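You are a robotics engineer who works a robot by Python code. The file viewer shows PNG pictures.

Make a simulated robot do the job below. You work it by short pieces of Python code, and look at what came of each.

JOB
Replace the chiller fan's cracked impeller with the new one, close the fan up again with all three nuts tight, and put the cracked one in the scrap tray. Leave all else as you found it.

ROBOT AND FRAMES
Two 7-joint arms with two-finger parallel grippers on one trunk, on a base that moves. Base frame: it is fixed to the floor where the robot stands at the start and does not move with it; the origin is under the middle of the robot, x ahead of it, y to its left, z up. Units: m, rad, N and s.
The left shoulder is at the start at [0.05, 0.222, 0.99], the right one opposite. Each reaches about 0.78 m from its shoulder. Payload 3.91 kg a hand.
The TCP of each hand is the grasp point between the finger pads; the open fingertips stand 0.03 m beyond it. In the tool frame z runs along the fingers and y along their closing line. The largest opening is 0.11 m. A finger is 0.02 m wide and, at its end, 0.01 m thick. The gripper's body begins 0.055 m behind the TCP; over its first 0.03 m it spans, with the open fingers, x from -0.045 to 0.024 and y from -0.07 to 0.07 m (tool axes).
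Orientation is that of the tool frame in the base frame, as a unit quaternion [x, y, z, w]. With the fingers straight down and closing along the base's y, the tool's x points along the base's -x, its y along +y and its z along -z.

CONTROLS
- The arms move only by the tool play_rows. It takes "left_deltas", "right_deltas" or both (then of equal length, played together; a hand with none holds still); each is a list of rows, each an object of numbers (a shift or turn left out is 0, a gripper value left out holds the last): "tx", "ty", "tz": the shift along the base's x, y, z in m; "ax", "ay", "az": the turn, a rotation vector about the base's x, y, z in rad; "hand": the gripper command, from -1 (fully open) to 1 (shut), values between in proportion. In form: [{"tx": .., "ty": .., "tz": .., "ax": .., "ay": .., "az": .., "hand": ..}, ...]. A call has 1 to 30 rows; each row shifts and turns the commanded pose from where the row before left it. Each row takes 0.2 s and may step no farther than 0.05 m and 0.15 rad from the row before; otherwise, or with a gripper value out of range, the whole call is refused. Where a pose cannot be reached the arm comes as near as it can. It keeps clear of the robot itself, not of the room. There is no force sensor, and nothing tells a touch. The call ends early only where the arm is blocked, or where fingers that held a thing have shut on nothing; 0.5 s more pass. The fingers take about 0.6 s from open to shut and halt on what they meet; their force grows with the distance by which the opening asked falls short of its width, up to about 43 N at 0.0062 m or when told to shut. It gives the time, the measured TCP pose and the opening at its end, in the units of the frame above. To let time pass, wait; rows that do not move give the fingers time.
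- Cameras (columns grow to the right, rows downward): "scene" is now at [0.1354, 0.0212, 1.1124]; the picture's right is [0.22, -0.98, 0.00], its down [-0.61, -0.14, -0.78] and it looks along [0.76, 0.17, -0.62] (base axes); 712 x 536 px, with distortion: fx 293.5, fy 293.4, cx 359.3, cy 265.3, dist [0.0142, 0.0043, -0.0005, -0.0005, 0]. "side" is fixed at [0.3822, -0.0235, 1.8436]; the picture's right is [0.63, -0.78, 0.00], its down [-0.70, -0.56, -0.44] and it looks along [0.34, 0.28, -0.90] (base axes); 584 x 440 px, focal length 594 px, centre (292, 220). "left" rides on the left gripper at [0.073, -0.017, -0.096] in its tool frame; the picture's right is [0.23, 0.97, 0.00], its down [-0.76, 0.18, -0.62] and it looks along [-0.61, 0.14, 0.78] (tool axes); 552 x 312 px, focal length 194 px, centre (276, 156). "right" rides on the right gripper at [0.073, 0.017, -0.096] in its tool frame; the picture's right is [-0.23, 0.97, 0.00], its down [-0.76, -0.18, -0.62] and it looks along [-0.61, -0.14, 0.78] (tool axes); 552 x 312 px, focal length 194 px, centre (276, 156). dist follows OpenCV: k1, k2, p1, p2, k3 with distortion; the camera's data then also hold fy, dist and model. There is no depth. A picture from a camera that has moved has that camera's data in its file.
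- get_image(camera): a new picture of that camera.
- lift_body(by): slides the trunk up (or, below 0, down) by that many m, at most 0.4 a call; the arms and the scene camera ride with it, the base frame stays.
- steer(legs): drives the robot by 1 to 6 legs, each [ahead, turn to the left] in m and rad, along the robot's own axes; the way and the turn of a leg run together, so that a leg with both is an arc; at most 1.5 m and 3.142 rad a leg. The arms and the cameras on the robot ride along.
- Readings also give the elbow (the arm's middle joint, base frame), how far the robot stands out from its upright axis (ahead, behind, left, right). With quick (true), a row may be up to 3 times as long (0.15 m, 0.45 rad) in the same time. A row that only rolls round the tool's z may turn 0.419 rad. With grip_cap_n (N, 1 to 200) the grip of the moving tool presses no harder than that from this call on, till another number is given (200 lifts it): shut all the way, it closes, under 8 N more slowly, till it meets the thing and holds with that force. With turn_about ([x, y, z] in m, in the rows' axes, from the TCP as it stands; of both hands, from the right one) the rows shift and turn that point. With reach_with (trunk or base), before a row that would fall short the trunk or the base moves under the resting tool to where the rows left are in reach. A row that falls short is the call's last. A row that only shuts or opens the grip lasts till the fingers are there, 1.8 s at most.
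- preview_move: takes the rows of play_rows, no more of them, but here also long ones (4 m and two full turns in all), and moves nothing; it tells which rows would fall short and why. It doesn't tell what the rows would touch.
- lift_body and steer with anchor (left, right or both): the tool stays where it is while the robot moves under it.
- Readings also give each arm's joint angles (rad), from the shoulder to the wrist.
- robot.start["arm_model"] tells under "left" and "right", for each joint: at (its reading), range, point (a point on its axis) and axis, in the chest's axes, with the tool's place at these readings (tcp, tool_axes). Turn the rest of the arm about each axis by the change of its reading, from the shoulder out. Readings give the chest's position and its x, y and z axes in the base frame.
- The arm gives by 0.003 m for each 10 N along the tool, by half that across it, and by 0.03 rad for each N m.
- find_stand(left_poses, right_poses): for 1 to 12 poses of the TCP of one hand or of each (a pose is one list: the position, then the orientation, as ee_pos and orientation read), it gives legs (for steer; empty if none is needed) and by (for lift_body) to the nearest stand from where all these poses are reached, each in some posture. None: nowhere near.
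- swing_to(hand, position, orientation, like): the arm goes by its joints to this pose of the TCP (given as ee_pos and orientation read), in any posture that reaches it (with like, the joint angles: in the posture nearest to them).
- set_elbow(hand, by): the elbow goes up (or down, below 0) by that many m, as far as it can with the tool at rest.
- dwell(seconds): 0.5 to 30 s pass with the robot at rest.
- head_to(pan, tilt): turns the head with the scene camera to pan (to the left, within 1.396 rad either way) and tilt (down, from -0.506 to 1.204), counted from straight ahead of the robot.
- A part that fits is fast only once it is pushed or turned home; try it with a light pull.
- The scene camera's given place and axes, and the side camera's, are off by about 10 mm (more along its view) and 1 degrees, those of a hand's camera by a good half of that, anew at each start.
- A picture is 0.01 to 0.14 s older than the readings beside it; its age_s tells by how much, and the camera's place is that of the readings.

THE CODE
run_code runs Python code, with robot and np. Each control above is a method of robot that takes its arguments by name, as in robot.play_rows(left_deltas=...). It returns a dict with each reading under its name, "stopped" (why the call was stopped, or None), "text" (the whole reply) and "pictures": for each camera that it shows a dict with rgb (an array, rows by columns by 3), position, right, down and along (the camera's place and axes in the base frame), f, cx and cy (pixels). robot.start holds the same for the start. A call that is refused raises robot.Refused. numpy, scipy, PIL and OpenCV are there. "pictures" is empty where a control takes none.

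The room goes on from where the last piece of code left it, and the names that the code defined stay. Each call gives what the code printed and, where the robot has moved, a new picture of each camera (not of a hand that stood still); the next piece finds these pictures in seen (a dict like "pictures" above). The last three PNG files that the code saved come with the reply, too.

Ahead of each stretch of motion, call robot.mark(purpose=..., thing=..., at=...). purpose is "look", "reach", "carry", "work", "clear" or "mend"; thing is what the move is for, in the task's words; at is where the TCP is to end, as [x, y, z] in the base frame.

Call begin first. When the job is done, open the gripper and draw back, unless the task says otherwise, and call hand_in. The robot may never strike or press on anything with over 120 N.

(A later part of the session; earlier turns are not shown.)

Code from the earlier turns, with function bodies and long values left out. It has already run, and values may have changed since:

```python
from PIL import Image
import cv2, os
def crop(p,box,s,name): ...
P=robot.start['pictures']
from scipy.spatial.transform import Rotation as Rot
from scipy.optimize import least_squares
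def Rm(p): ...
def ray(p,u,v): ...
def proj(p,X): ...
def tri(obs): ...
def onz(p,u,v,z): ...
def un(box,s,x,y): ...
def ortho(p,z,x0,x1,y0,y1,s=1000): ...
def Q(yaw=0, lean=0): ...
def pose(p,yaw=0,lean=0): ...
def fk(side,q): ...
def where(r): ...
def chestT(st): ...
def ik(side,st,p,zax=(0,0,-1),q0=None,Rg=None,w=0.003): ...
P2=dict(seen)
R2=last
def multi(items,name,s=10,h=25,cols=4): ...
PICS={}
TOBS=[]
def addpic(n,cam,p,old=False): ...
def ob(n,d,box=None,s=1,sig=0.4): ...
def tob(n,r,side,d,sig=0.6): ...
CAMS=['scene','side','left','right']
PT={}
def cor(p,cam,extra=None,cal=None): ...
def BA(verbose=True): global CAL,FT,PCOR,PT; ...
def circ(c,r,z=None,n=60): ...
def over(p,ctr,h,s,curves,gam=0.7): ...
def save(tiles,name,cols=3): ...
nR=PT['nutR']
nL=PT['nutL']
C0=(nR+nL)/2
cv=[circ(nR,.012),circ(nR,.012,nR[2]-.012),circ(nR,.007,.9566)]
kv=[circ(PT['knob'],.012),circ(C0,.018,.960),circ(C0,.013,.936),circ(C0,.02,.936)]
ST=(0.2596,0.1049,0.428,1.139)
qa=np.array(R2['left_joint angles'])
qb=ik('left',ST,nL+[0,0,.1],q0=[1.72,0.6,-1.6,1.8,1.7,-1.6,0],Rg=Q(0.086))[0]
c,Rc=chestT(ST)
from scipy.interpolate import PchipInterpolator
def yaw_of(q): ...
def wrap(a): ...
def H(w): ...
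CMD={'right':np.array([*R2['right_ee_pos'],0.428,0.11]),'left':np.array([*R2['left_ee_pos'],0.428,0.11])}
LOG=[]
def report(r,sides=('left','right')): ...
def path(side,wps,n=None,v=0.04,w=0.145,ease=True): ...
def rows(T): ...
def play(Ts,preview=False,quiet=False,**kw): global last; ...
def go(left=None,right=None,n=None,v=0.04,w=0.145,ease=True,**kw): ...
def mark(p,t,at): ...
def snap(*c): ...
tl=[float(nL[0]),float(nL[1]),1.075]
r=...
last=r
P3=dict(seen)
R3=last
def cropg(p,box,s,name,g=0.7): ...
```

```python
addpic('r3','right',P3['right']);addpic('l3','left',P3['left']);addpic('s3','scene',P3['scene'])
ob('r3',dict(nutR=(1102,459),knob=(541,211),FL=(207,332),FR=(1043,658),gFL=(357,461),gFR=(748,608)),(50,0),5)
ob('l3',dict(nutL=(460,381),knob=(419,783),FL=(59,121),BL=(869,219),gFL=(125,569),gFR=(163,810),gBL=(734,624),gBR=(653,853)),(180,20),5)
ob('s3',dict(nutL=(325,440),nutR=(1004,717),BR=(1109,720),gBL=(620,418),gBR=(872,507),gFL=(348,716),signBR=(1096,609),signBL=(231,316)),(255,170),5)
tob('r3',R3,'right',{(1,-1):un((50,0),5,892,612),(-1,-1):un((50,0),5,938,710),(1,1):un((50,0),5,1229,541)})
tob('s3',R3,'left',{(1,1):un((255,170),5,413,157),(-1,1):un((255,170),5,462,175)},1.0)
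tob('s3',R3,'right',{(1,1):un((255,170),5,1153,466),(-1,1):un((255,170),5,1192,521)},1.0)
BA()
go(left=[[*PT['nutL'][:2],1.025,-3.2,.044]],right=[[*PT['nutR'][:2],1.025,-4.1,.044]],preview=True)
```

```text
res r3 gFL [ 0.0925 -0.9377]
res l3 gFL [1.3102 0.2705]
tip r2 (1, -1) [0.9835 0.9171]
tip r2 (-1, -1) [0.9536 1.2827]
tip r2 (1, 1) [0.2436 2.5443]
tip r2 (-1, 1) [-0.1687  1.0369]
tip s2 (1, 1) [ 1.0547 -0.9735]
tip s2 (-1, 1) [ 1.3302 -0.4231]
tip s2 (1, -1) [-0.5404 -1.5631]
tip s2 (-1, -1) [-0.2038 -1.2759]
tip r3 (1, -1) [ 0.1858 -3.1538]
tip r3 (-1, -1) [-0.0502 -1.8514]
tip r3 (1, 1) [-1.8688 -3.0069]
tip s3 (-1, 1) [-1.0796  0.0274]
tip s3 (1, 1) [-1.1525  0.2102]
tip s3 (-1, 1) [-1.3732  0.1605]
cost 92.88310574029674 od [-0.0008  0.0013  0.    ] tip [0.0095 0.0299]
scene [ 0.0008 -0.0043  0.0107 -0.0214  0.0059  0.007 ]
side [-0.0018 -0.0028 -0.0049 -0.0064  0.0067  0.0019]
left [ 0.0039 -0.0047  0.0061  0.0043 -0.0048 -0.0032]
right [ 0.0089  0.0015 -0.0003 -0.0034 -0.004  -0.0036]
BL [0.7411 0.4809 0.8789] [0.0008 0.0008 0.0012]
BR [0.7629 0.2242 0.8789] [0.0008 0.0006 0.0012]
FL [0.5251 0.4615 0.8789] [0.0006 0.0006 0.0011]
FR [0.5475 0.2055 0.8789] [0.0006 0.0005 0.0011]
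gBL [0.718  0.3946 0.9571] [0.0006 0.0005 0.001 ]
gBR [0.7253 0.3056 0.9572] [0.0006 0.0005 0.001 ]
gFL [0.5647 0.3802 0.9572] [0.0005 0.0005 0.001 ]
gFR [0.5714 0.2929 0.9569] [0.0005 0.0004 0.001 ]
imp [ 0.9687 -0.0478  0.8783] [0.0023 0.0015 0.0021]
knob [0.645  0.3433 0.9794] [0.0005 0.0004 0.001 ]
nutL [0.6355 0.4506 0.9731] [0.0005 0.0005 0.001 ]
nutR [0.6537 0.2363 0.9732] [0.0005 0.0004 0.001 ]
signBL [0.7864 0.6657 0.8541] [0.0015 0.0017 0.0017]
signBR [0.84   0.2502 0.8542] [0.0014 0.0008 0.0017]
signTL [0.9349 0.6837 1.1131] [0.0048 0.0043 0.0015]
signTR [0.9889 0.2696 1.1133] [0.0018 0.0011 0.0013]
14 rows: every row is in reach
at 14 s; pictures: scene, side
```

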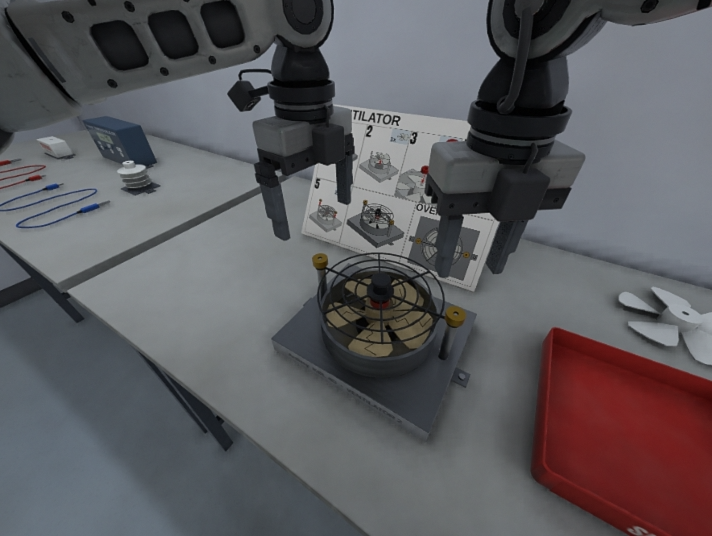

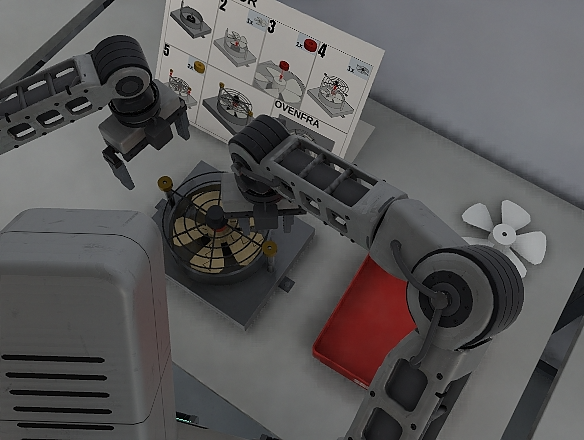

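```python
for nm,Pp,Rr in(('0',P,robot.start),('2',P2,R2),('3',P3,R3),('3b',snap('left','right'),R3)):
    for s in('left','right'):
        R=Rot.from_quat(Rr[s+'_orientation']);p=Pp[s]
        print(nm,s,R.inv().apply(p['position']-np.array(Rr[s+'_ee_pos'])),R.inv().apply(p['along']),R.inv().apply(p['right']),p['position'])
print(P2['scene']['position'],P3['scene']['position'],P2['scene']['along'],P3['scene']['along'])
r=robot.preview_move(right_deltas=[{'tz':0.001}]);print(r.keys())
```

```text
0 left [ 0.0718 -0.0158 -0.0967] [-0.6068  0.1411  0.7822] [ 0.2246  0.9745 -0.0015] [0.2003 0.3695 1.1957]
0 right [ 0.0731  0.016  -0.0974] [-0.6078 -0.1405  0.7816] [-0.2272  0.9738 -0.0016] [0.3308 0.0233 1.1916]
2 left [ 0.0732 -0.017  -0.0973] [-0.6079  0.1419  0.7812] [ 0.2255  0.9743 -0.0015] [0.2882 0.5244 1.3463]
2 right [ 0.074  0.017 -0.096] [-0.6069 -0.1404  0.7823] [-0.226   0.9742 -0.0005] [0.5495 0.2645 1.3408]
3 left [ 0.073  -0.0156 -0.0965] [-0.6076  0.1389  0.782 ] [0.2256 0.9742 0.0022] [0.6224 0.5242 1.1711]
3 right [ 0.0711  0.0172 -0.0973] [-0.6071 -0.1408  0.782 ] [-0.2271  0.9738 -0.0011] [0.7184 0.2743 1.1707]
3b left [ 0.073  -0.0156 -0.0965] [-0.6076  0.1389  0.782 ] [0.2256 0.9742 0.0022] [0.6224 0.5242 1.1711]
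3b right [ 0.0711  0.0172 -0.0973] [-0.6071 -0.1408  0.782 ] [-0.2271  0.9738 -0.0011] [0.7184 0.2743 1.1707]
[0.3746 0.1809 1.262 ] [0.3748 0.181  1.261 ] [ 0.6231  0.4708 -0.6245] [ 0.6233  0.4709 -0.6242]
dict_keys(['stopped', 'text', 'every row is in reach', 'pictures'])
at 14 s; pictures: scene, side
```

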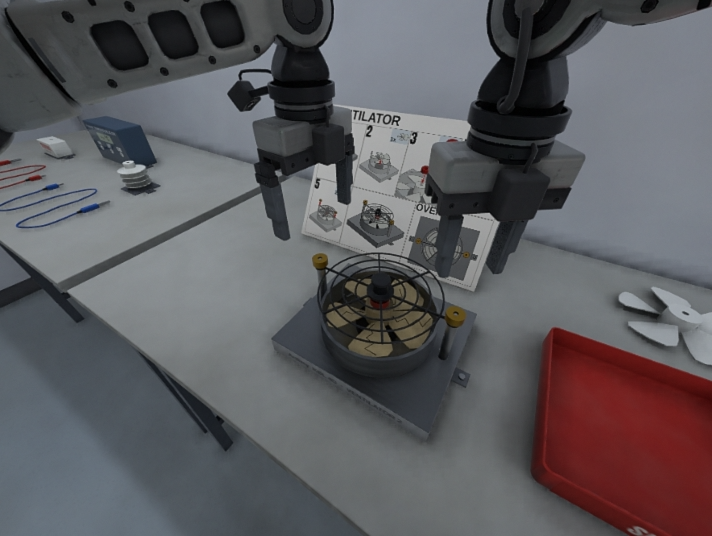

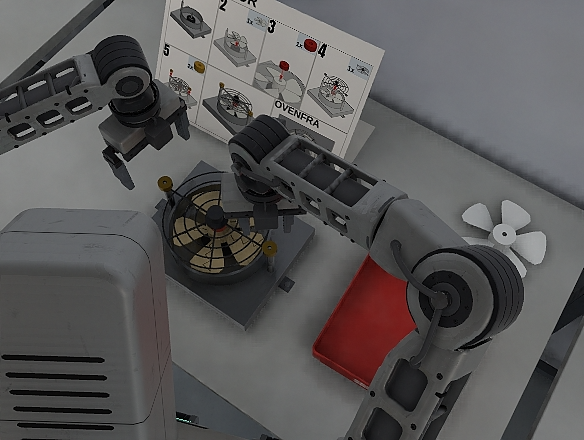

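```python
def mount(s):
    g=1 if s=='left' else -1
    a=np.array([-0.6073,g*0.1406,0.782]);a/=np.linalg.norm(a);r_=np.array([g*0.2256,0.9742,0]);r_-=a*(a@r_);r_/=np.linalg.norm(r_)
    return dict(position=np.array([0.0728,-g*0.0167,-0.0964]),right=r_,down=np.cross(a,r_),along=a,f=194.1,cx=276.,cy=156.)
def tcp_from(p,s):
    m=mount(s);R=Rot.from_matrix(Rm(p).T@Rm(m));return np.array(p['position'])-R.apply(m['position']),R
for i,o in enumerate(TOBS):
    if o[7]:
        t,R=tcp_from(PICS[o[0]]['p'],PICS[o[0]]['cam']);TOBS[i]=(o[0],t,R)+o[3:]
def report(r,sides=('left','right')):
    pp=snap(*sides)
    for s in sides:
        p=np.array(r[s+'_ee_pos']);t,R=tcp_from(pp[s],s)
        print(s,'cmd',CMD[s][:4],'err',np.round((p-CMD[s][:3])*1000,1),'camerr',np.round((t-CMD[s][:3])*1000,1),'dyaw %.3f'%wrap(yaw_of(R.as_quat())-CMD[s][3]),'tilt',np.round(R.apply([0,0,1])[:2],3),'w',r[s+'_width'],'q',np.round(r[s+'_joint angles'],2))
    print('  t',r['time'],r['stopped'] or '','chest',r['chest position'])
    return pp
BA();report(R3)
mark('reach','guard nuts',[*PT['nutR'][:2],0.994])
go(left=[[*PT['nutL'][:2],1.018,-3.2,.042]],right=[[PT['nutR'][0],PT['nutR'][1]-.001,1.018,-4.1,.042]])
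```

```text
res l3 gFL [1.3963 0.2769]
tip s2 (1, 1) [ 1.047  -0.9559]
tip s2 (-1, 1) [ 1.3462 -0.427 ]
tip s2 (1, -1) [-0.576  -1.5425]
tip s2 (-1, -1) [-0.2811 -1.2808]
tip r3 (1, -1) [ 0.9459 -0.5288]
tip r3 (1, 1) [-1.1359 -0.0896]
tip s3 (-1, 1) [-1.0535  0.0689]
tip s3 (1, 1) [-1.2028  0.1757]
tip s3 (-1, 1) [-1.3709  0.1958]
cost 64.082623947063 od [-0.0008  0.0012 -0.    ] tip [0.0096 0.0299]
scene [ 0.0007 -0.0042  0.0106 -0.0211  0.006   0.007 ]
side [-0.0018 -0.0025 -0.0053 -0.0059  0.0068  0.0019]
left [ 0.0038 -0.0044  0.0054  0.0042 -0.0038 -0.0027]
right [ 0.0094  0.001  -0.0003 -0.0042 -0.0049 -0.0037]
BL [0.7414 0.4811 0.8788] [0.0008 0.0007 0.0012]
BR [0.7631 0.2242 0.8788] [0.0008 0.0006 0.0011]
FL [0.5252 0.4617 0.8788] [0.0006 0.0006 0.0011]
FR [0.5476 0.2055 0.8787] [0.0006 0.0005 0.0011]
gBL [0.7182 0.3947 0.9571] [0.0006 0.0005 0.001 ]
gBR [0.7254 0.3056 0.9571] [0.0006 0.0005 0.001 ]
gFL [0.5648 0.3802 0.9572] [0.0005 0.0005 0.001 ]
gFR [0.5714 0.2928 0.9568] [0.0005 0.0004 0.001 ]
imp [ 0.969  -0.0479  0.8782] [0.0023 0.0015 0.0021]
knob [0.6452 0.3433 0.9794] [0.0005 0.0004 0.001 ]
nutL [0.6356 0.4507 0.9731] [0.0005 0.0005 0.0009]
nutR [0.6538 0.2363 0.9731] [0.0005 0.0004 0.0009]
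signBL [0.7867 0.666  0.854 ] [0.0015 0.0017 0.0017]
signBR [0.8402 0.2502 0.8541] [0.0013 0.0008 0.0016]
signTL [0.9354 0.684  1.1131] [0.0048 0.0043 0.0015]
signTR [0.9892 0.2696 1.1133] [0.0017 0.0011 0.0013]
left cmd [ 0.6356  0.4504  1.075  -1.6   ] err [ 0.5  0.5 -0.5] camerr [ 1.4  0.6 -0.4] dyaw 0.001 tilt [-0.001  0.001] w 0.1097 q [ 1.86  0.59 -1.57  1.49  1.8  -1.74 -1.11]
right cmd [ 0.654   0.2371  1.075  -2.4   ] err [-0.   1.7 -1.3] camerr [-0.9  0.2 -0.5] dyaw 0.004 tilt [-0.005  0.001] w 0.0488 q [ 2.36  0.25 -2.15  1.66 -0.8   1.26  0.74]
  t 14.2  chest [0.2598, 0.1047, 1.1382]
left cmd [ 0.6356  0.4507  1.018  -3.2   ] err [0.5 1.  0.9] camerr [0.4 1.9 0.6] dyaw -0.002 tilt [ 0.001 -0.003] w 0.0413 q [ 1.7   0.62 -1.52  1.55  1.67 -1.69 -2.69]
right cmd [ 0.6538  0.2353  1.018  -4.1   ] err [ 1.9  0.3 -1.4] camerr [0.1 1.  0.6] dyaw -0.003 tilt [0.001 0.001] w 0.0433 q [ 2.33  0.19 -2.28  1.73 -0.8   1.07  2.44]
  t 17.6  chest [0.2603, 0.1046, 1.1396]
at 18 s; pictures: scene, right, left, side
```

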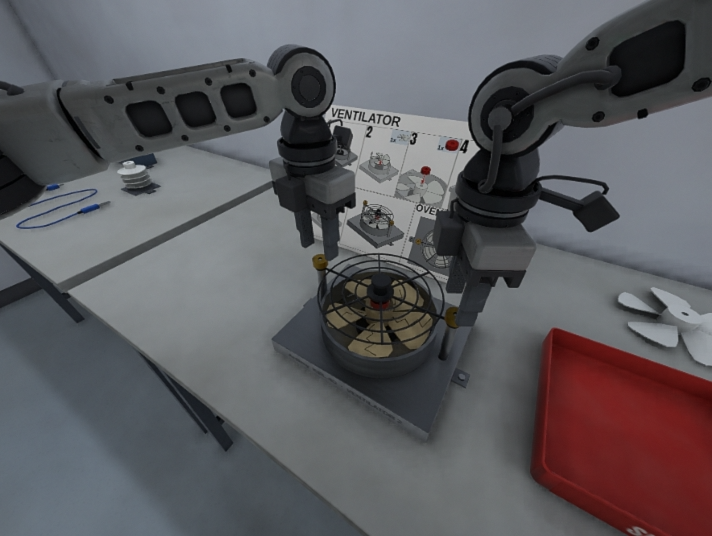

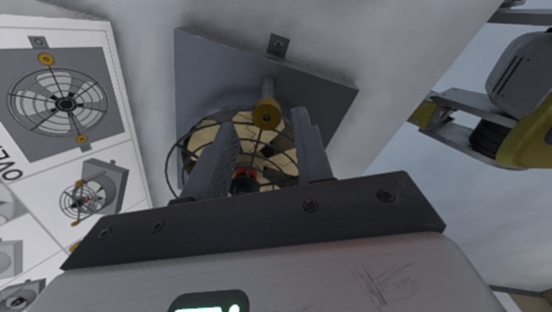

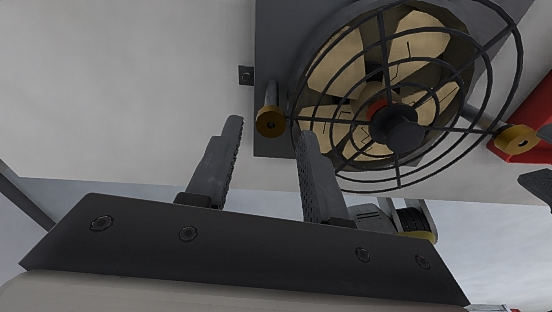

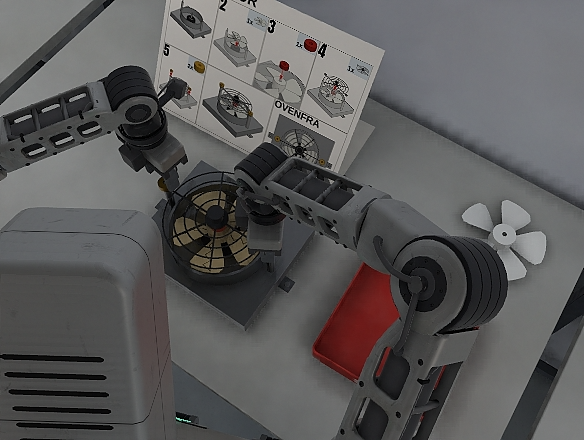

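```python
P4=dict(seen);R4=last
cropg(P4['right'],(160,15,370,200),6,'a.png')
cropg(P4['left'],(210,0,552,200),4,'b.png')
def nutc(c,r=.012,h=.012,rh=.003): return [circ(c,r),circ(c,r,c[2]-h),circ(c,rh,n=16)]
save([over(cor(P4['right'],'right'),PT['nutR'],42,8,nutc(PT['nutR'])),over(cor(P4['left'],'left'),PT['nutL'],42,8,nutc(PT['nutL']))],'c.png')
```

```text
at 18 s; pictures: a.png, b.png, c.png
```

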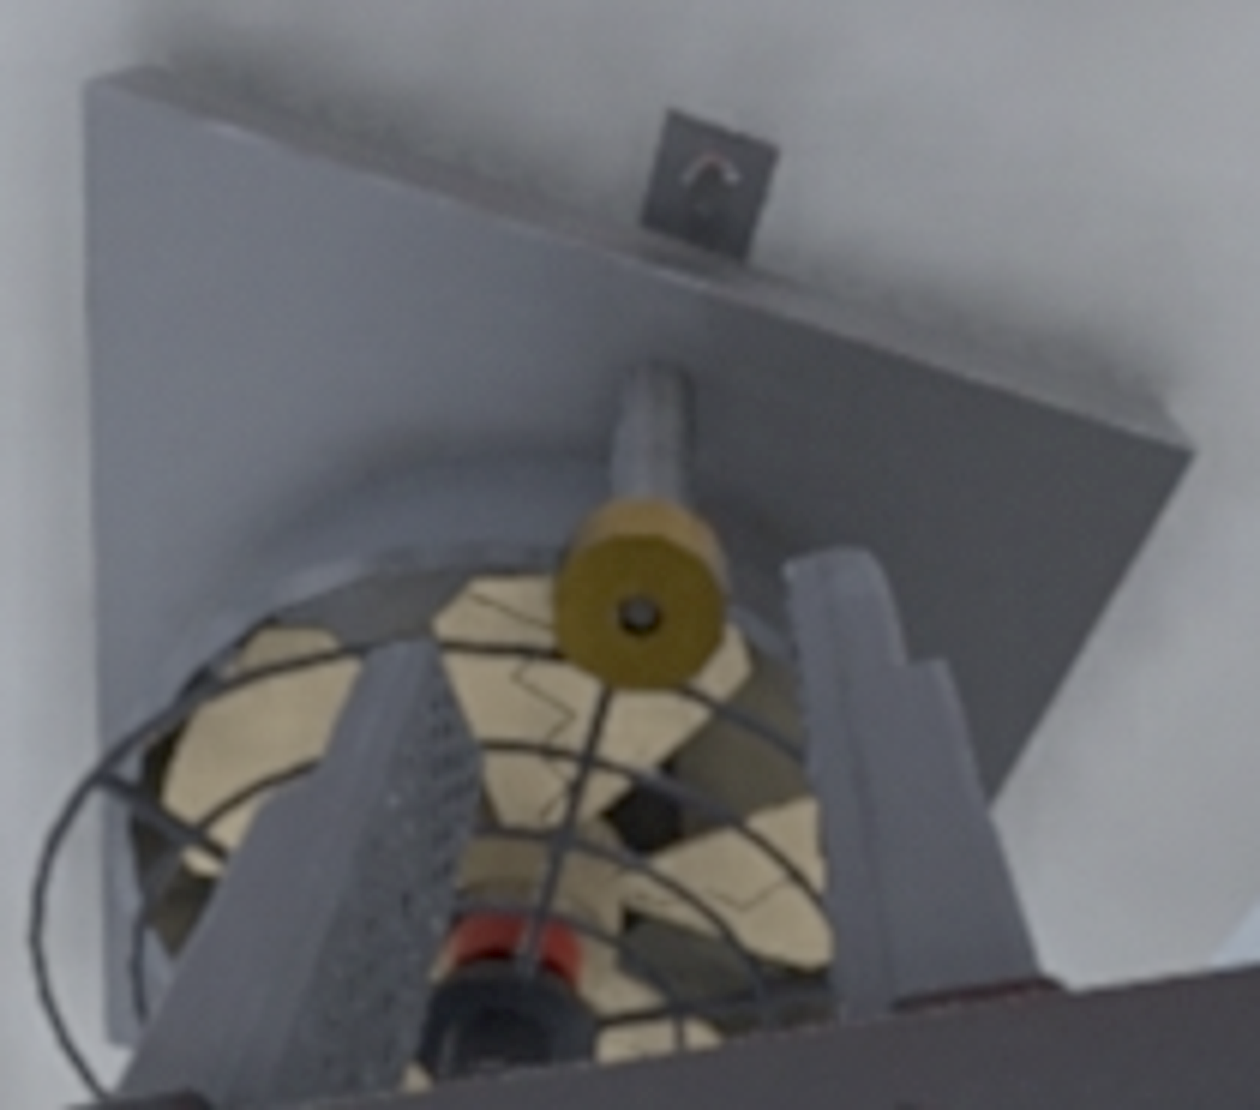

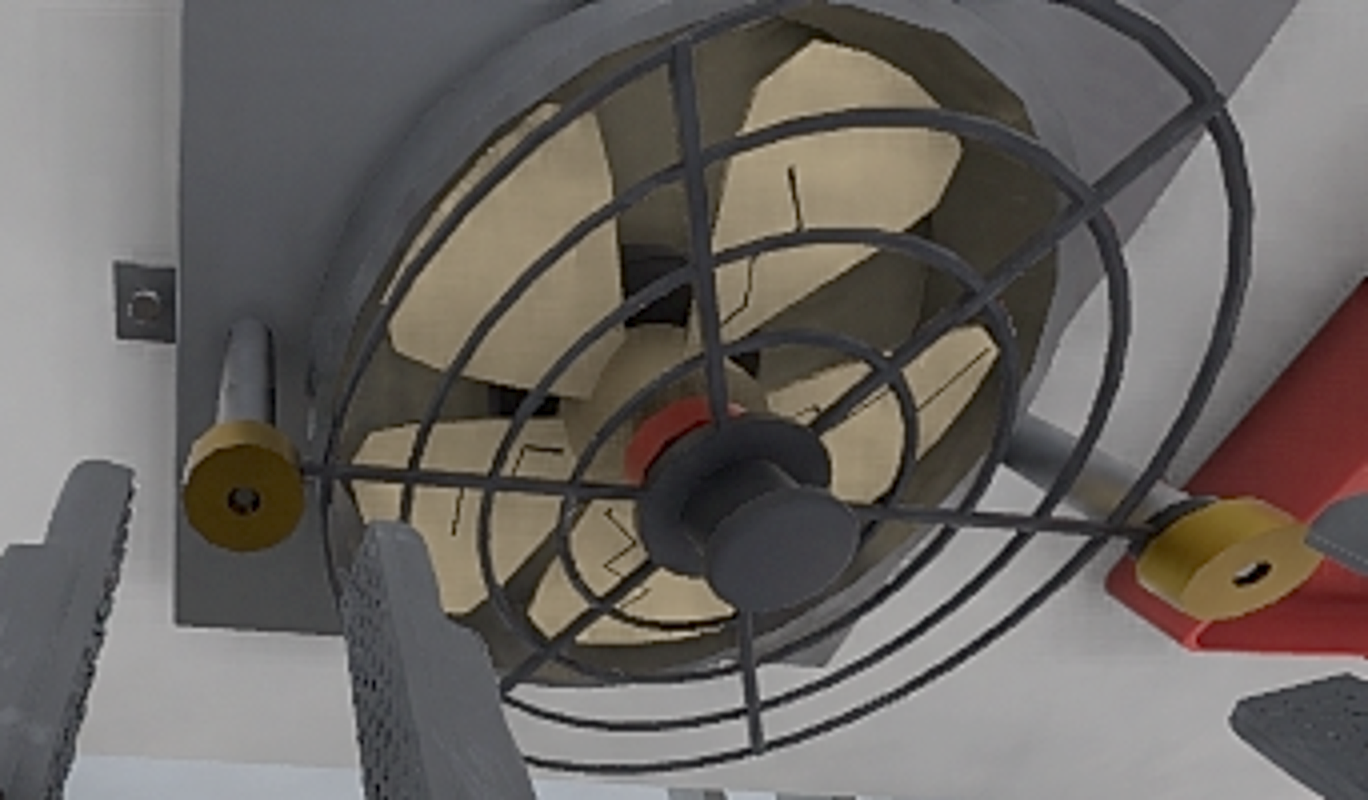

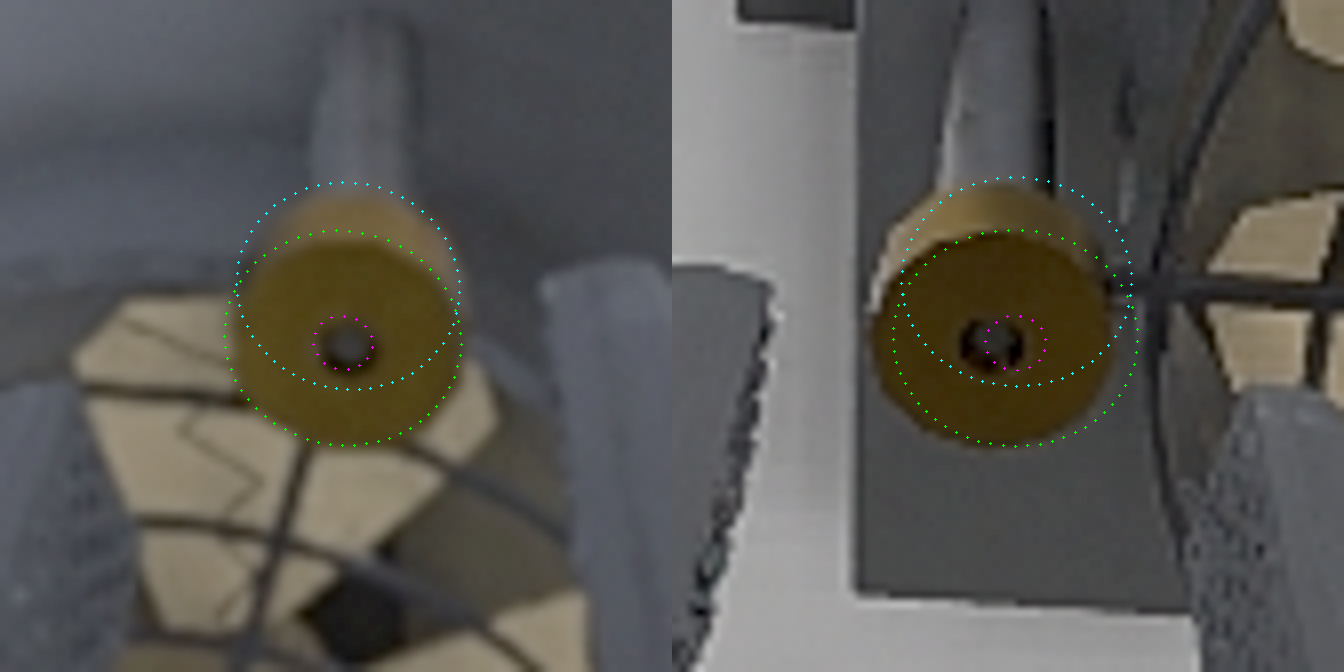

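```python
def fused(p,r,s):
    t,R=tcp_from(p,s);q=dict(p);q['position']=np.array(p['position'])+(np.array(r[s+'_ee_pos'])-t)/2;return q
for n,Pp,Rr,s in(('r2',P2,R2,'right'),('l2',P2,R2,'left'),('r3',P3,R3,'right'),('l3',P3,R3,'left'),('r4',P4,R4,'right'),('l4',P4,R4,'left')): addpic(n,s,fused(Pp[s],Rr,s))
ob('r4',dict(nutR=(637,615),BR=(82,84),FR=(1197,453),gBR=(98,780),BL=(104,1042)),(160,15),6)
ob('l4',dict(nutL=(243,500),knob=(781,551),nutR=(1251,574),FL=(175,624),gBL=(681,48),gBR=(1213,102),gFR=(757,750),FR=(826,667)),(210,0),4)
tob('r4',R4,'right',{(1,-1):un((160,15),6,436,637),(-1,-1):un((160,15),6,479,738),(1,1):un((160,15),6,783,563)},0.8)
tob('l4',R4,'left',{(1,-1):un((210,0),4,136,469),(1,1):un((210,0),4,370,521),(-1,1):un((210,0),4,339,590)},0.8)
def fixown():
    for i,o in enumerate(TOBS):
        if o[7]:
            t,R=tcp_from(PICS[o[0]]['p'],PICS[o[0]]['cam']);TOBS[i]=(o[0],t,R)+o[3:]
fixown()
BA()
def tcam(s): return cor(mount(s),s)
def tcp_cor(q,s):
    m=tcam(s);R=Rot.from_matrix(Rm(q).T@Rm(m));return np.array(q['position'])-R.apply(m['position']),R
for n,s,k in(('r3','right','nutR'),('l3','left','nutL'),('r4','right','nutR'),('l4','left','nutL')):
    t,R=tcp_cor(PCOR[n],s);print(n,'tcp',t,'nut-tcp',PT[k]-t)
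```

```text
res r2 gFL [-0.2501 -0.9464]
res l3 gFL [1.3889 0.3969]
tip r2 (1, 1) [-0.2376  0.9426]
tip l2 (1, 1) [-1.4504  0.166 ]
tip s2 (1, 1) [ 1.3671 -1.0133]
tip s2 (-1, 1) [ 1.6078 -0.3933]
tip s2 (1, -1) [-0.2348 -1.7233]
tip s2 (-1, -1) [ 0.1468 -1.3529]
tip r3 (1, -1) [ 0.9306 -0.5503]
tip r3 (1, 1) [-1.3013 -0.0419]
tip s3 (-1, 1) [-1.0449  0.1735]
tip r4 (-1, -1) [1.5365 3.7091]
tip l4 (1, 1) [-0.3194 -0.9816]
tip l4 (-1, 1) [-0.1551  2.5175]
cost 88.65486472870207 od [-0.0011  0.0012 -0.0003] tip [0.0094 0.0299]
scene [ 0.0007 -0.0039  0.0108 -0.0205  0.005   0.0068]
side [-0.0024 -0.0014 -0.0059 -0.0046  0.0072  0.0012]
left [ 0.0037 -0.0045  0.0046  0.0032 -0.0015 -0.0033]
right [ 0.0094  0.0013 -0.0005 -0.0039 -0.0038 -0.004 ]
BL [0.7419 0.4819 0.878 ] [0.0006 0.0006 0.001 ]
BR [0.764  0.225  0.8781] [0.0006 0.0005 0.001 ]
FL [0.5252 0.4624 0.8782] [0.0005 0.0005 0.0009]
FR [0.5477 0.2061 0.8782] [0.0005 0.0004 0.0009]
gBL [0.7178 0.3951 0.9573] [0.0004 0.0004 0.0009]
gBR [0.7256 0.3063 0.9573] [0.0004 0.0004 0.0008]
gFL [0.5648 0.3807 0.9572] [0.0005 0.0004 0.0009]
gFR [0.5714 0.2933 0.9569] [0.0004 0.0004 0.0009]
imp [ 0.9701 -0.0475  0.8775] [0.0021 0.0013 0.0019]
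knob [0.6453 0.3441 0.9788] [0.0003 0.0003 0.0009]
nutL [0.6355 0.4514 0.9726] [0.0004 0.0004 0.0008]
nutR [0.654  0.2368 0.9725] [0.0004 0.0003 0.0008]
signBL [0.7871 0.6675 0.8535] [0.0014 0.0016 0.0015]
signBR [0.8408 0.251  0.8535] [0.0012 0.0007 0.0015]
signTL [0.9365 0.686  1.1131] [0.0047 0.0043 0.0014]
signTR [0.9898 0.2703 1.1132] [0.0016 0.0009 0.0012]
r3 tcp [0.6536 0.2391 1.0745] nut-tcp [ 0.0003 -0.0023 -0.1019]
l3 tcp [0.6363 0.4509 1.075 ] nut-tcp [-0.0009  0.0005 -0.1023]
r4 tcp [0.6548 0.2358 1.0178] nut-tcp [-0.0009  0.001  -0.0453]
l4 tcp [0.6366 0.4513 1.0189] nut-tcp [-0.0011  0.0001 -0.0462]
at 18 s; pictures: none, as the robot has not moved
```

```python
TOBS[:]=[o for o in TOBS if not (o[0],o[4]) in (('r4',(-1,-1)),('l4',(-1,1)))]
NL=np.array([0.6348,0.4507]);NR=np.array([0.6533,0.2358]);ZN=0.993
mark('reach','guard nuts',[*NR,ZN])
go(left=[[*NL,ZN-.0003,-3.2,.042]],right=[[*NR,ZN+.0003,-4.1,.042]],v=0.012)
P5=snap();R5=last
def grip(quiet=False,**k):
    kw={a:k.pop(a) for a in list(k) if a not in('left','right')}
    return play({s:np.array([CMD[s],[*CMD[s][:4],w]]) for s,w in k.items()},quiet=quiet,**kw)
grip(left=0,right=0)
P6=snap();R6=last
def toolover(p,s,curves,h=42,sc=6,ctr=(0,0,.025),gam=0.7):
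    q=tcam(s);q['rgb']=p['rgb'];return over(q,np.array(ctr),h,sc,curves,gam)
def tnut(z=.0205,r=.012,h=.012): return [circ([0,0,z],r),circ([0,0,z+h],r),circ([0,0,z],.003,n=16)]
save([toolover(Pp[s],s,tnut()) for Pp in(P5,P6) for s in('left','right')],'a.png',2)
cropg(P6['scene'],(280,210,500,370),6,'b.png')
for rr in ([{'az':0.4}],[{'az':0.4,'tz':0.0002}]):
    print(robot.preview_move(left_deltas=rr*14,right_deltas=rr*14)['text'])
```

```text
left cmd [ 0.6348  0.4507  0.9927 -3.2   ] err [-0.2 -0.3 -0.1] camerr [ 0.3  0.1 -0.8] dyaw 0.002 tilt [ 0.001 -0.004] w 0.0413 q [ 1.67  0.63 -1.57  1.58  1.65 -1.63 -2.68]
right cmd [ 0.6533  0.2358  0.9933 -4.1   ] err [ 1.5  1.1 -0.1] camerr [ 0.3 -0.2 -0.5] dyaw -0.001 tilt [-0.001 -0.001] w 0.0433 q [ 2.29  0.17 -2.31  1.74 -0.84  1.01  2.46]
  t 18.8  chest [0.2604, 0.1048, 1.1392]
left cmd [ 0.6348  0.4507  0.9927 -3.2   ] err [0.  1.7 0.5] camerr [-0.4  2.2 -0.5] dyaw 0.004 tilt [-0.001  0.001] w 0.0229 q [ 1.67  0.63 -1.57  1.58  1.65 -1.63 -2.68]
right cmd [ 0.6533  0.2358  0.9933 -4.1   ] err [ 1.1  0.9 -0.1] camerr [-0.  -0.5 -0.5] dyaw -0.001 tilt [-0.001 -0.003] w 0.0227 q [ 2.29  0.17 -2.31  1.75 -0.84  1.01  2.46]
  t 19.4  chest [0.2603, 0.1049, 1.1392]
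every row is in reach
every row is in reach
at 19 s; pictures: scene, right, left, side, a.png, b.png
```

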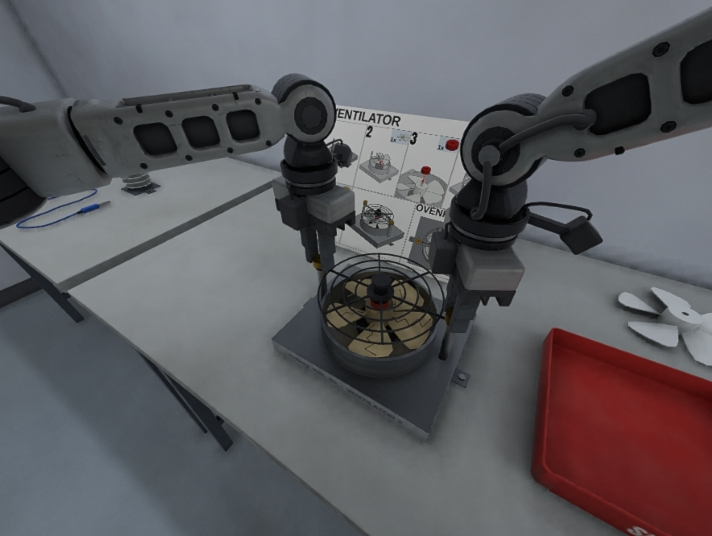

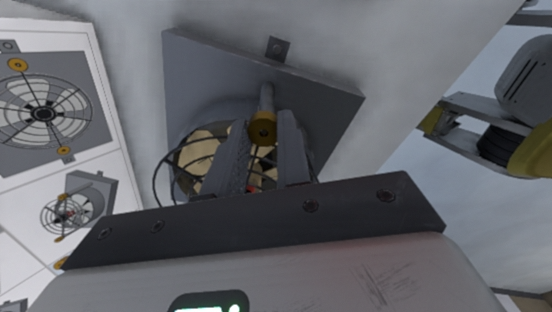

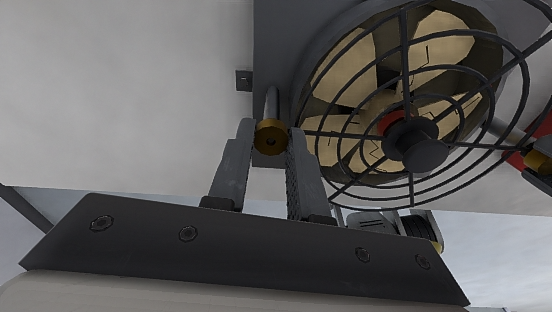

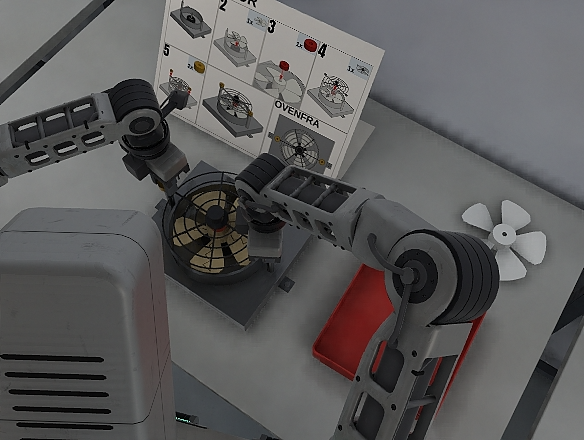

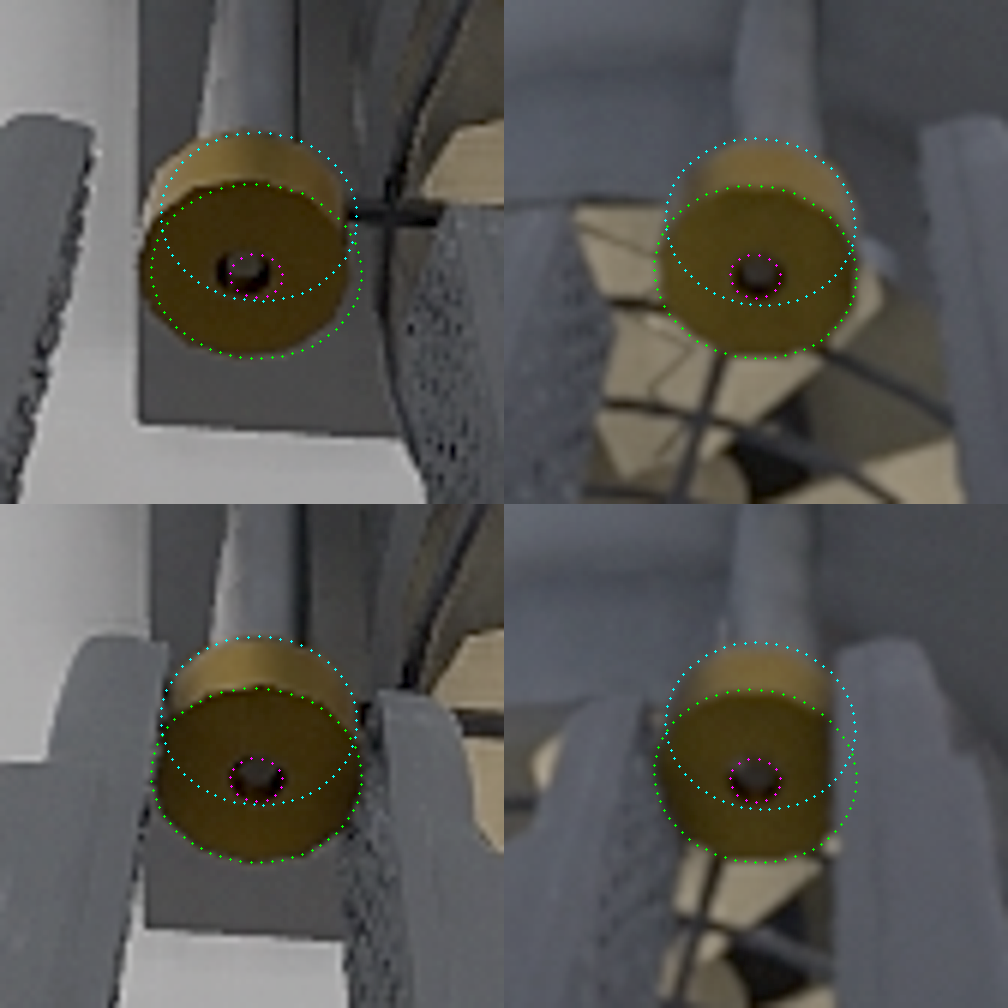

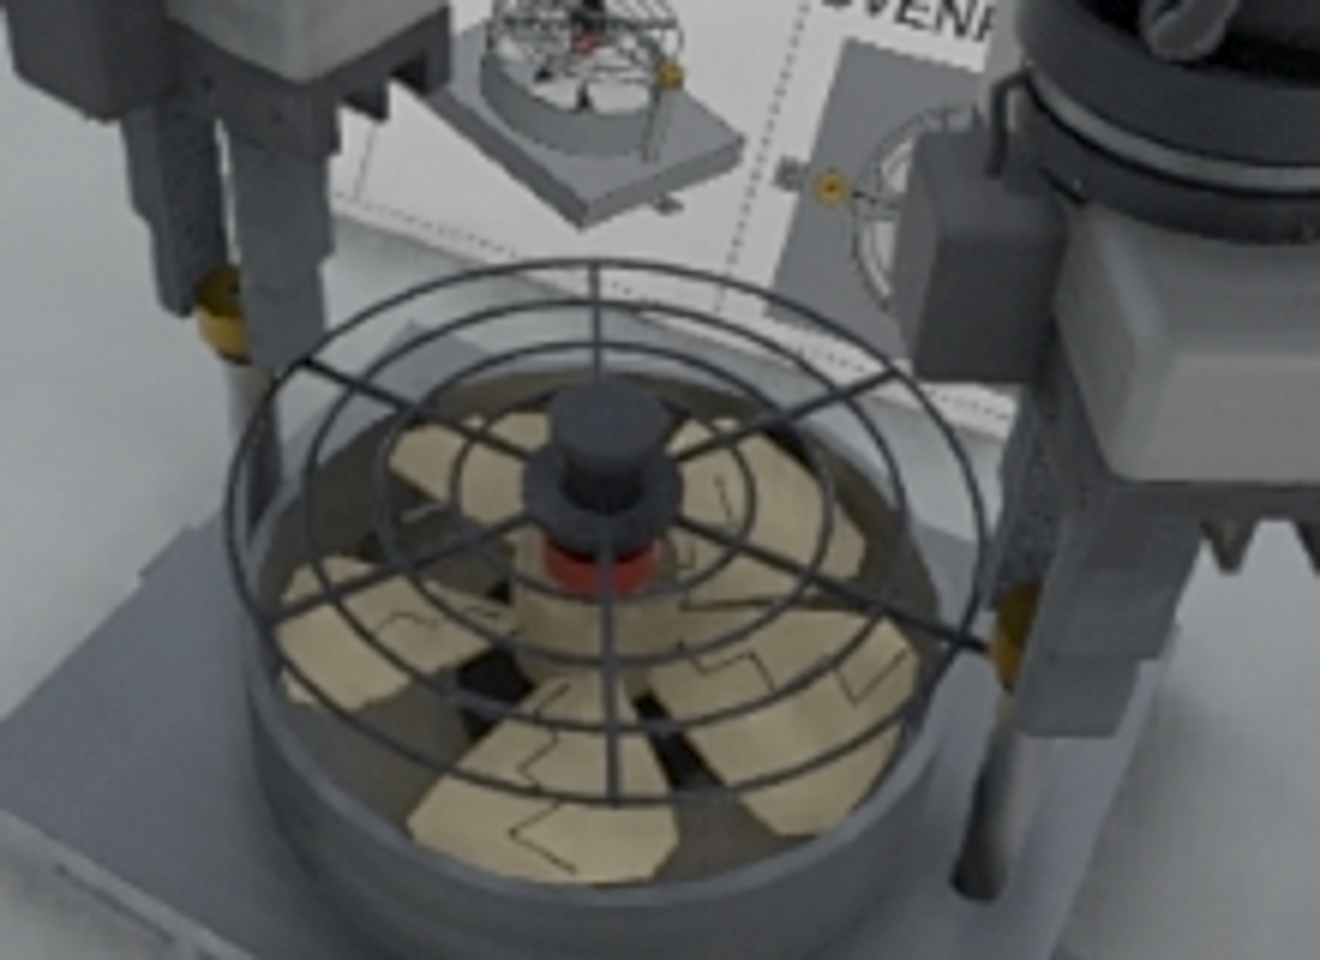

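```python
NL=NL+[0,0.0012]
mark('work','guard nuts',[*NR,ZN+.003])
go(left=[[*NL,ZN+.0003,-1.6,0]],right=[[*NR,ZN+.0009,-2.5,0]],w=0.145)
P7=snap()
save([toolover(Pp[s],s,tnut(),h=28,sc=9) for Pp in(P6,P7) for s in('left','right')],'a.png',2)
cropg(P7['scene'],(280,210,500,370),6,'b.png')
```

```text
left cmd [ 0.6348  0.4519  0.9933 -1.6   ] err [ 0.6 -0.8 -0.3] camerr [ 0.2 -1.4 -0.7] dyaw 0.002 tilt [0.    0.003] w 0.0235 q [ 1.68  0.63 -1.59  1.58  1.66 -1.62 -1.08]
right cmd [ 0.6533  0.2358  0.9939 -2.5   ] err [ 2.9  0.  -1.6] camerr [ 0.3 -1.   0.2] dyaw -0.005 tilt [ 0.004 -0.001] w 0.0226 q [ 2.1   0.31 -2.06  1.75 -1.11  1.21  1.03]
  t 22.9  chest [0.2609, 0.1059, 1.1397]
at 23 s; pictures: scene, right, left, side, a.png, b.png
```

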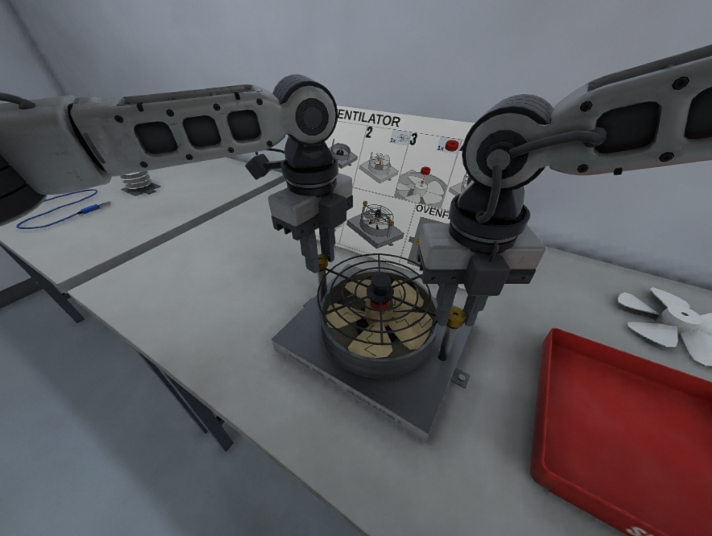

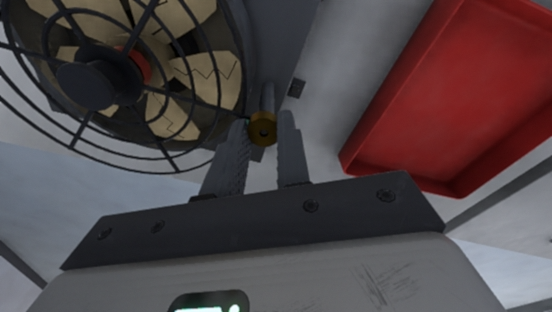

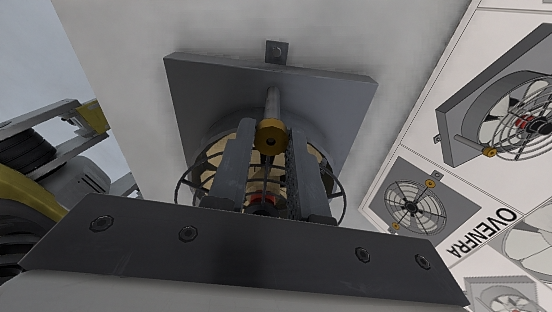

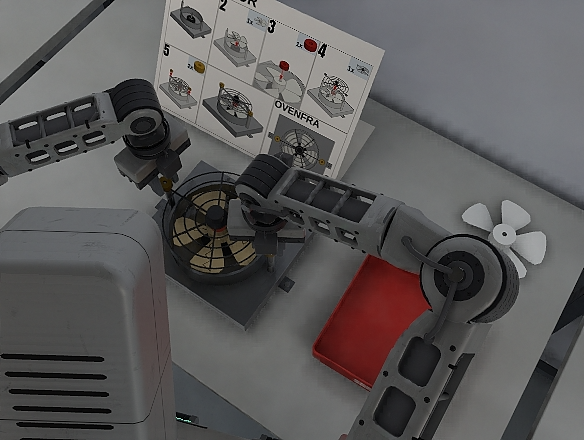

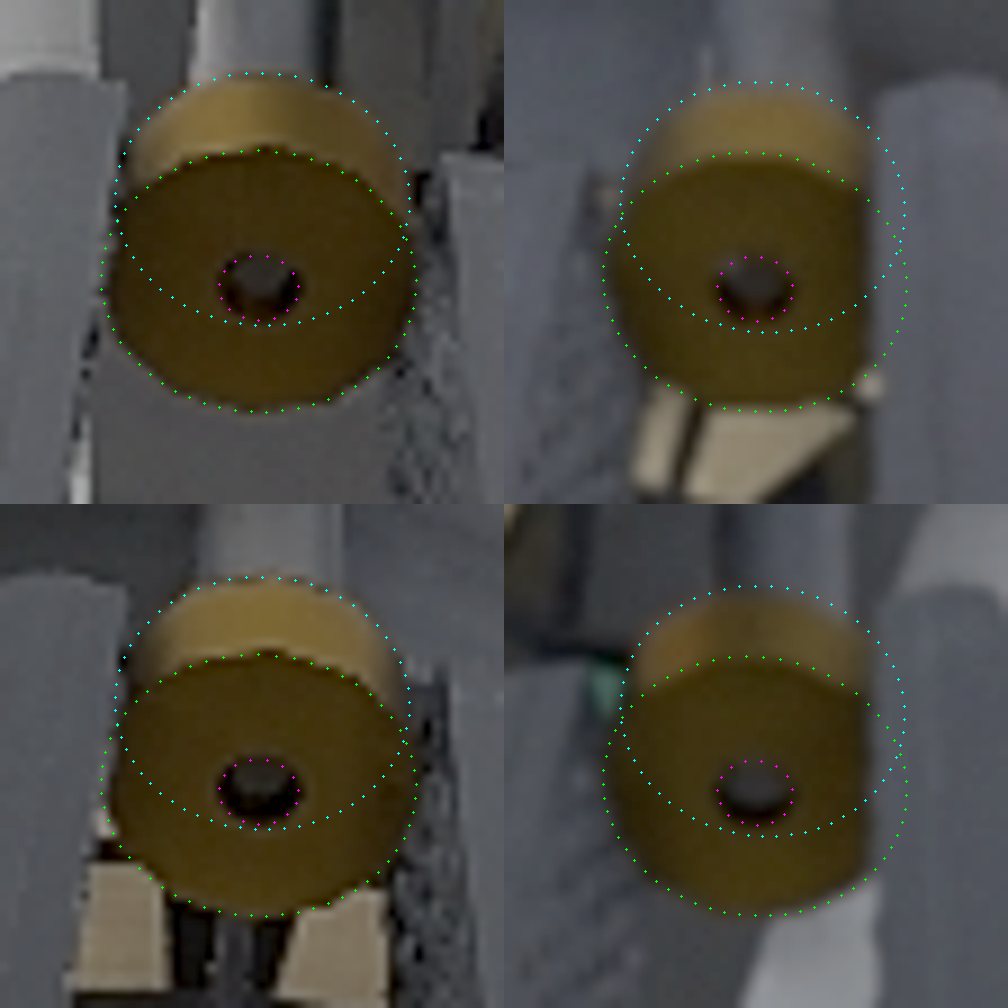

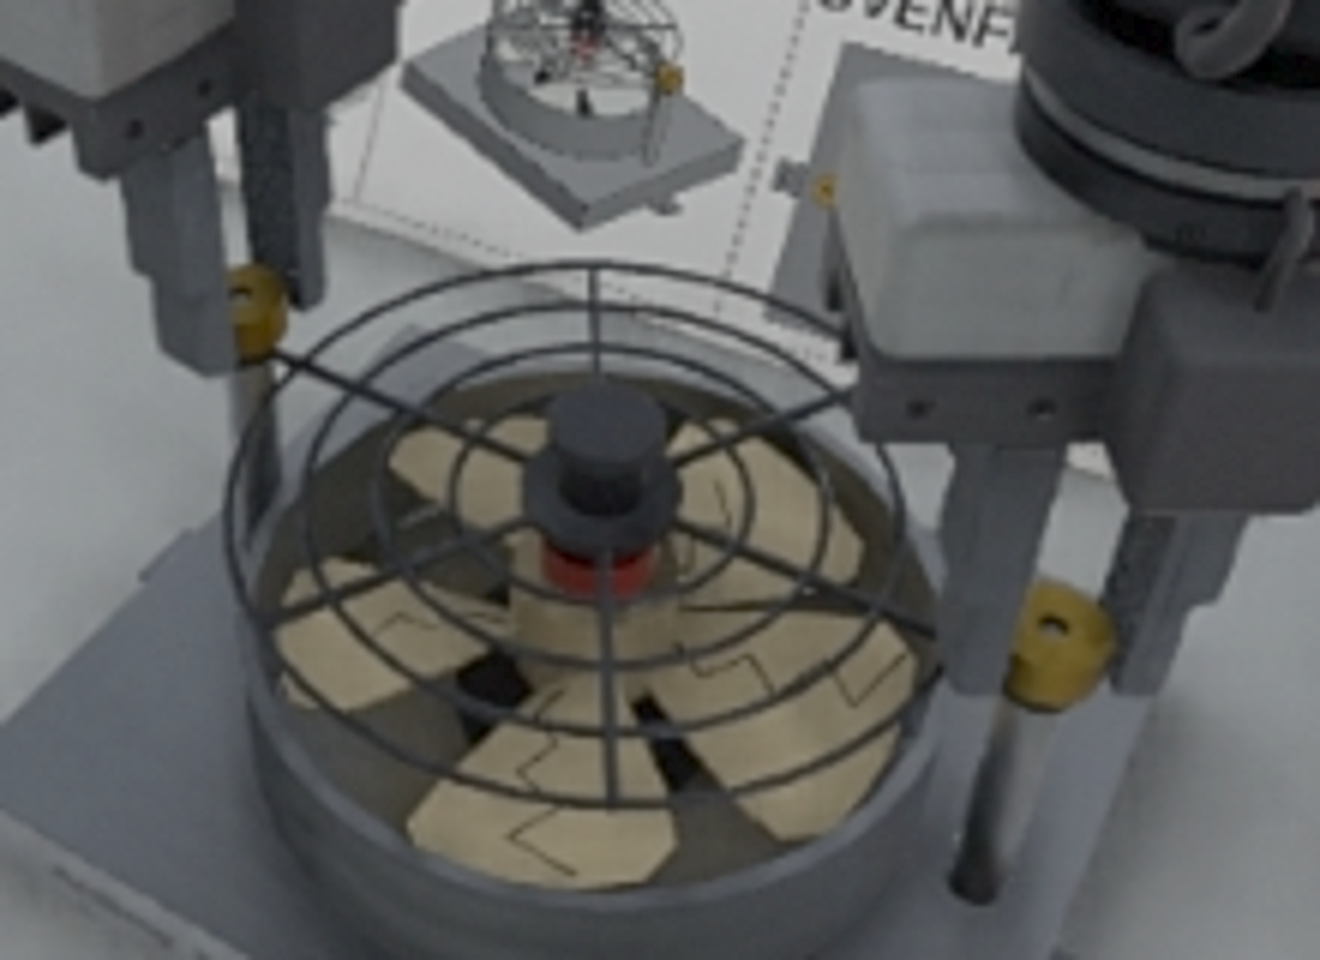

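```python
def roll(step=0.40,quiet=False,**k):
    kw={a:k.pop(a) for a in list(k) if a not in('left','right')}
    N=int(np.ceil(max(abs(a) for a in k.values())/step+1))
    wt=np.ones(N);wt[0]=wt[-1]=0.5;f=np.r_[0,np.cumsum(wt)]/wt.sum()
    return play({s:CMD[s]+np.outer(f,[0,0,0,a,0]) for s,a in k.items()},quiet=quiet,**kw)
roll(left=3.9,right=3.9)
P8=snap()
save([toolover(Pp[s],s,[],h=28,sc=9,gam=.55) for Pp in(P6,P8) for s in('left','right')],'a.png',2)
cropg(P8['scene'],(280,210,500,370),6,'b.png')
```

```text
left cmd [0.6348 0.4519 0.9933 2.3   ] err [0.7 0.  2.2] camerr [-1.   0.4 -0.1] dyaw 0.008 tilt [ 0.001 -0.   ] w 0.0235 q [ 1.8   0.62 -1.74  1.57  1.75 -1.53  2.81]
right cmd [0.6533 0.2358 0.9939 1.4   ] err [1.4 0.4 0.5] camerr [1.  1.1 0.1] dyaw 0.001 tilt [-0.001  0.002] w 0.0224 q [ 1.8   0.4  -1.7   1.75 -1.37  1.49 -2.79]
  t 25.6  chest [0.2607, 0.1053, 1.1394]
at 26 s; pictures: scene, right, left, side, a.png, b.png
```

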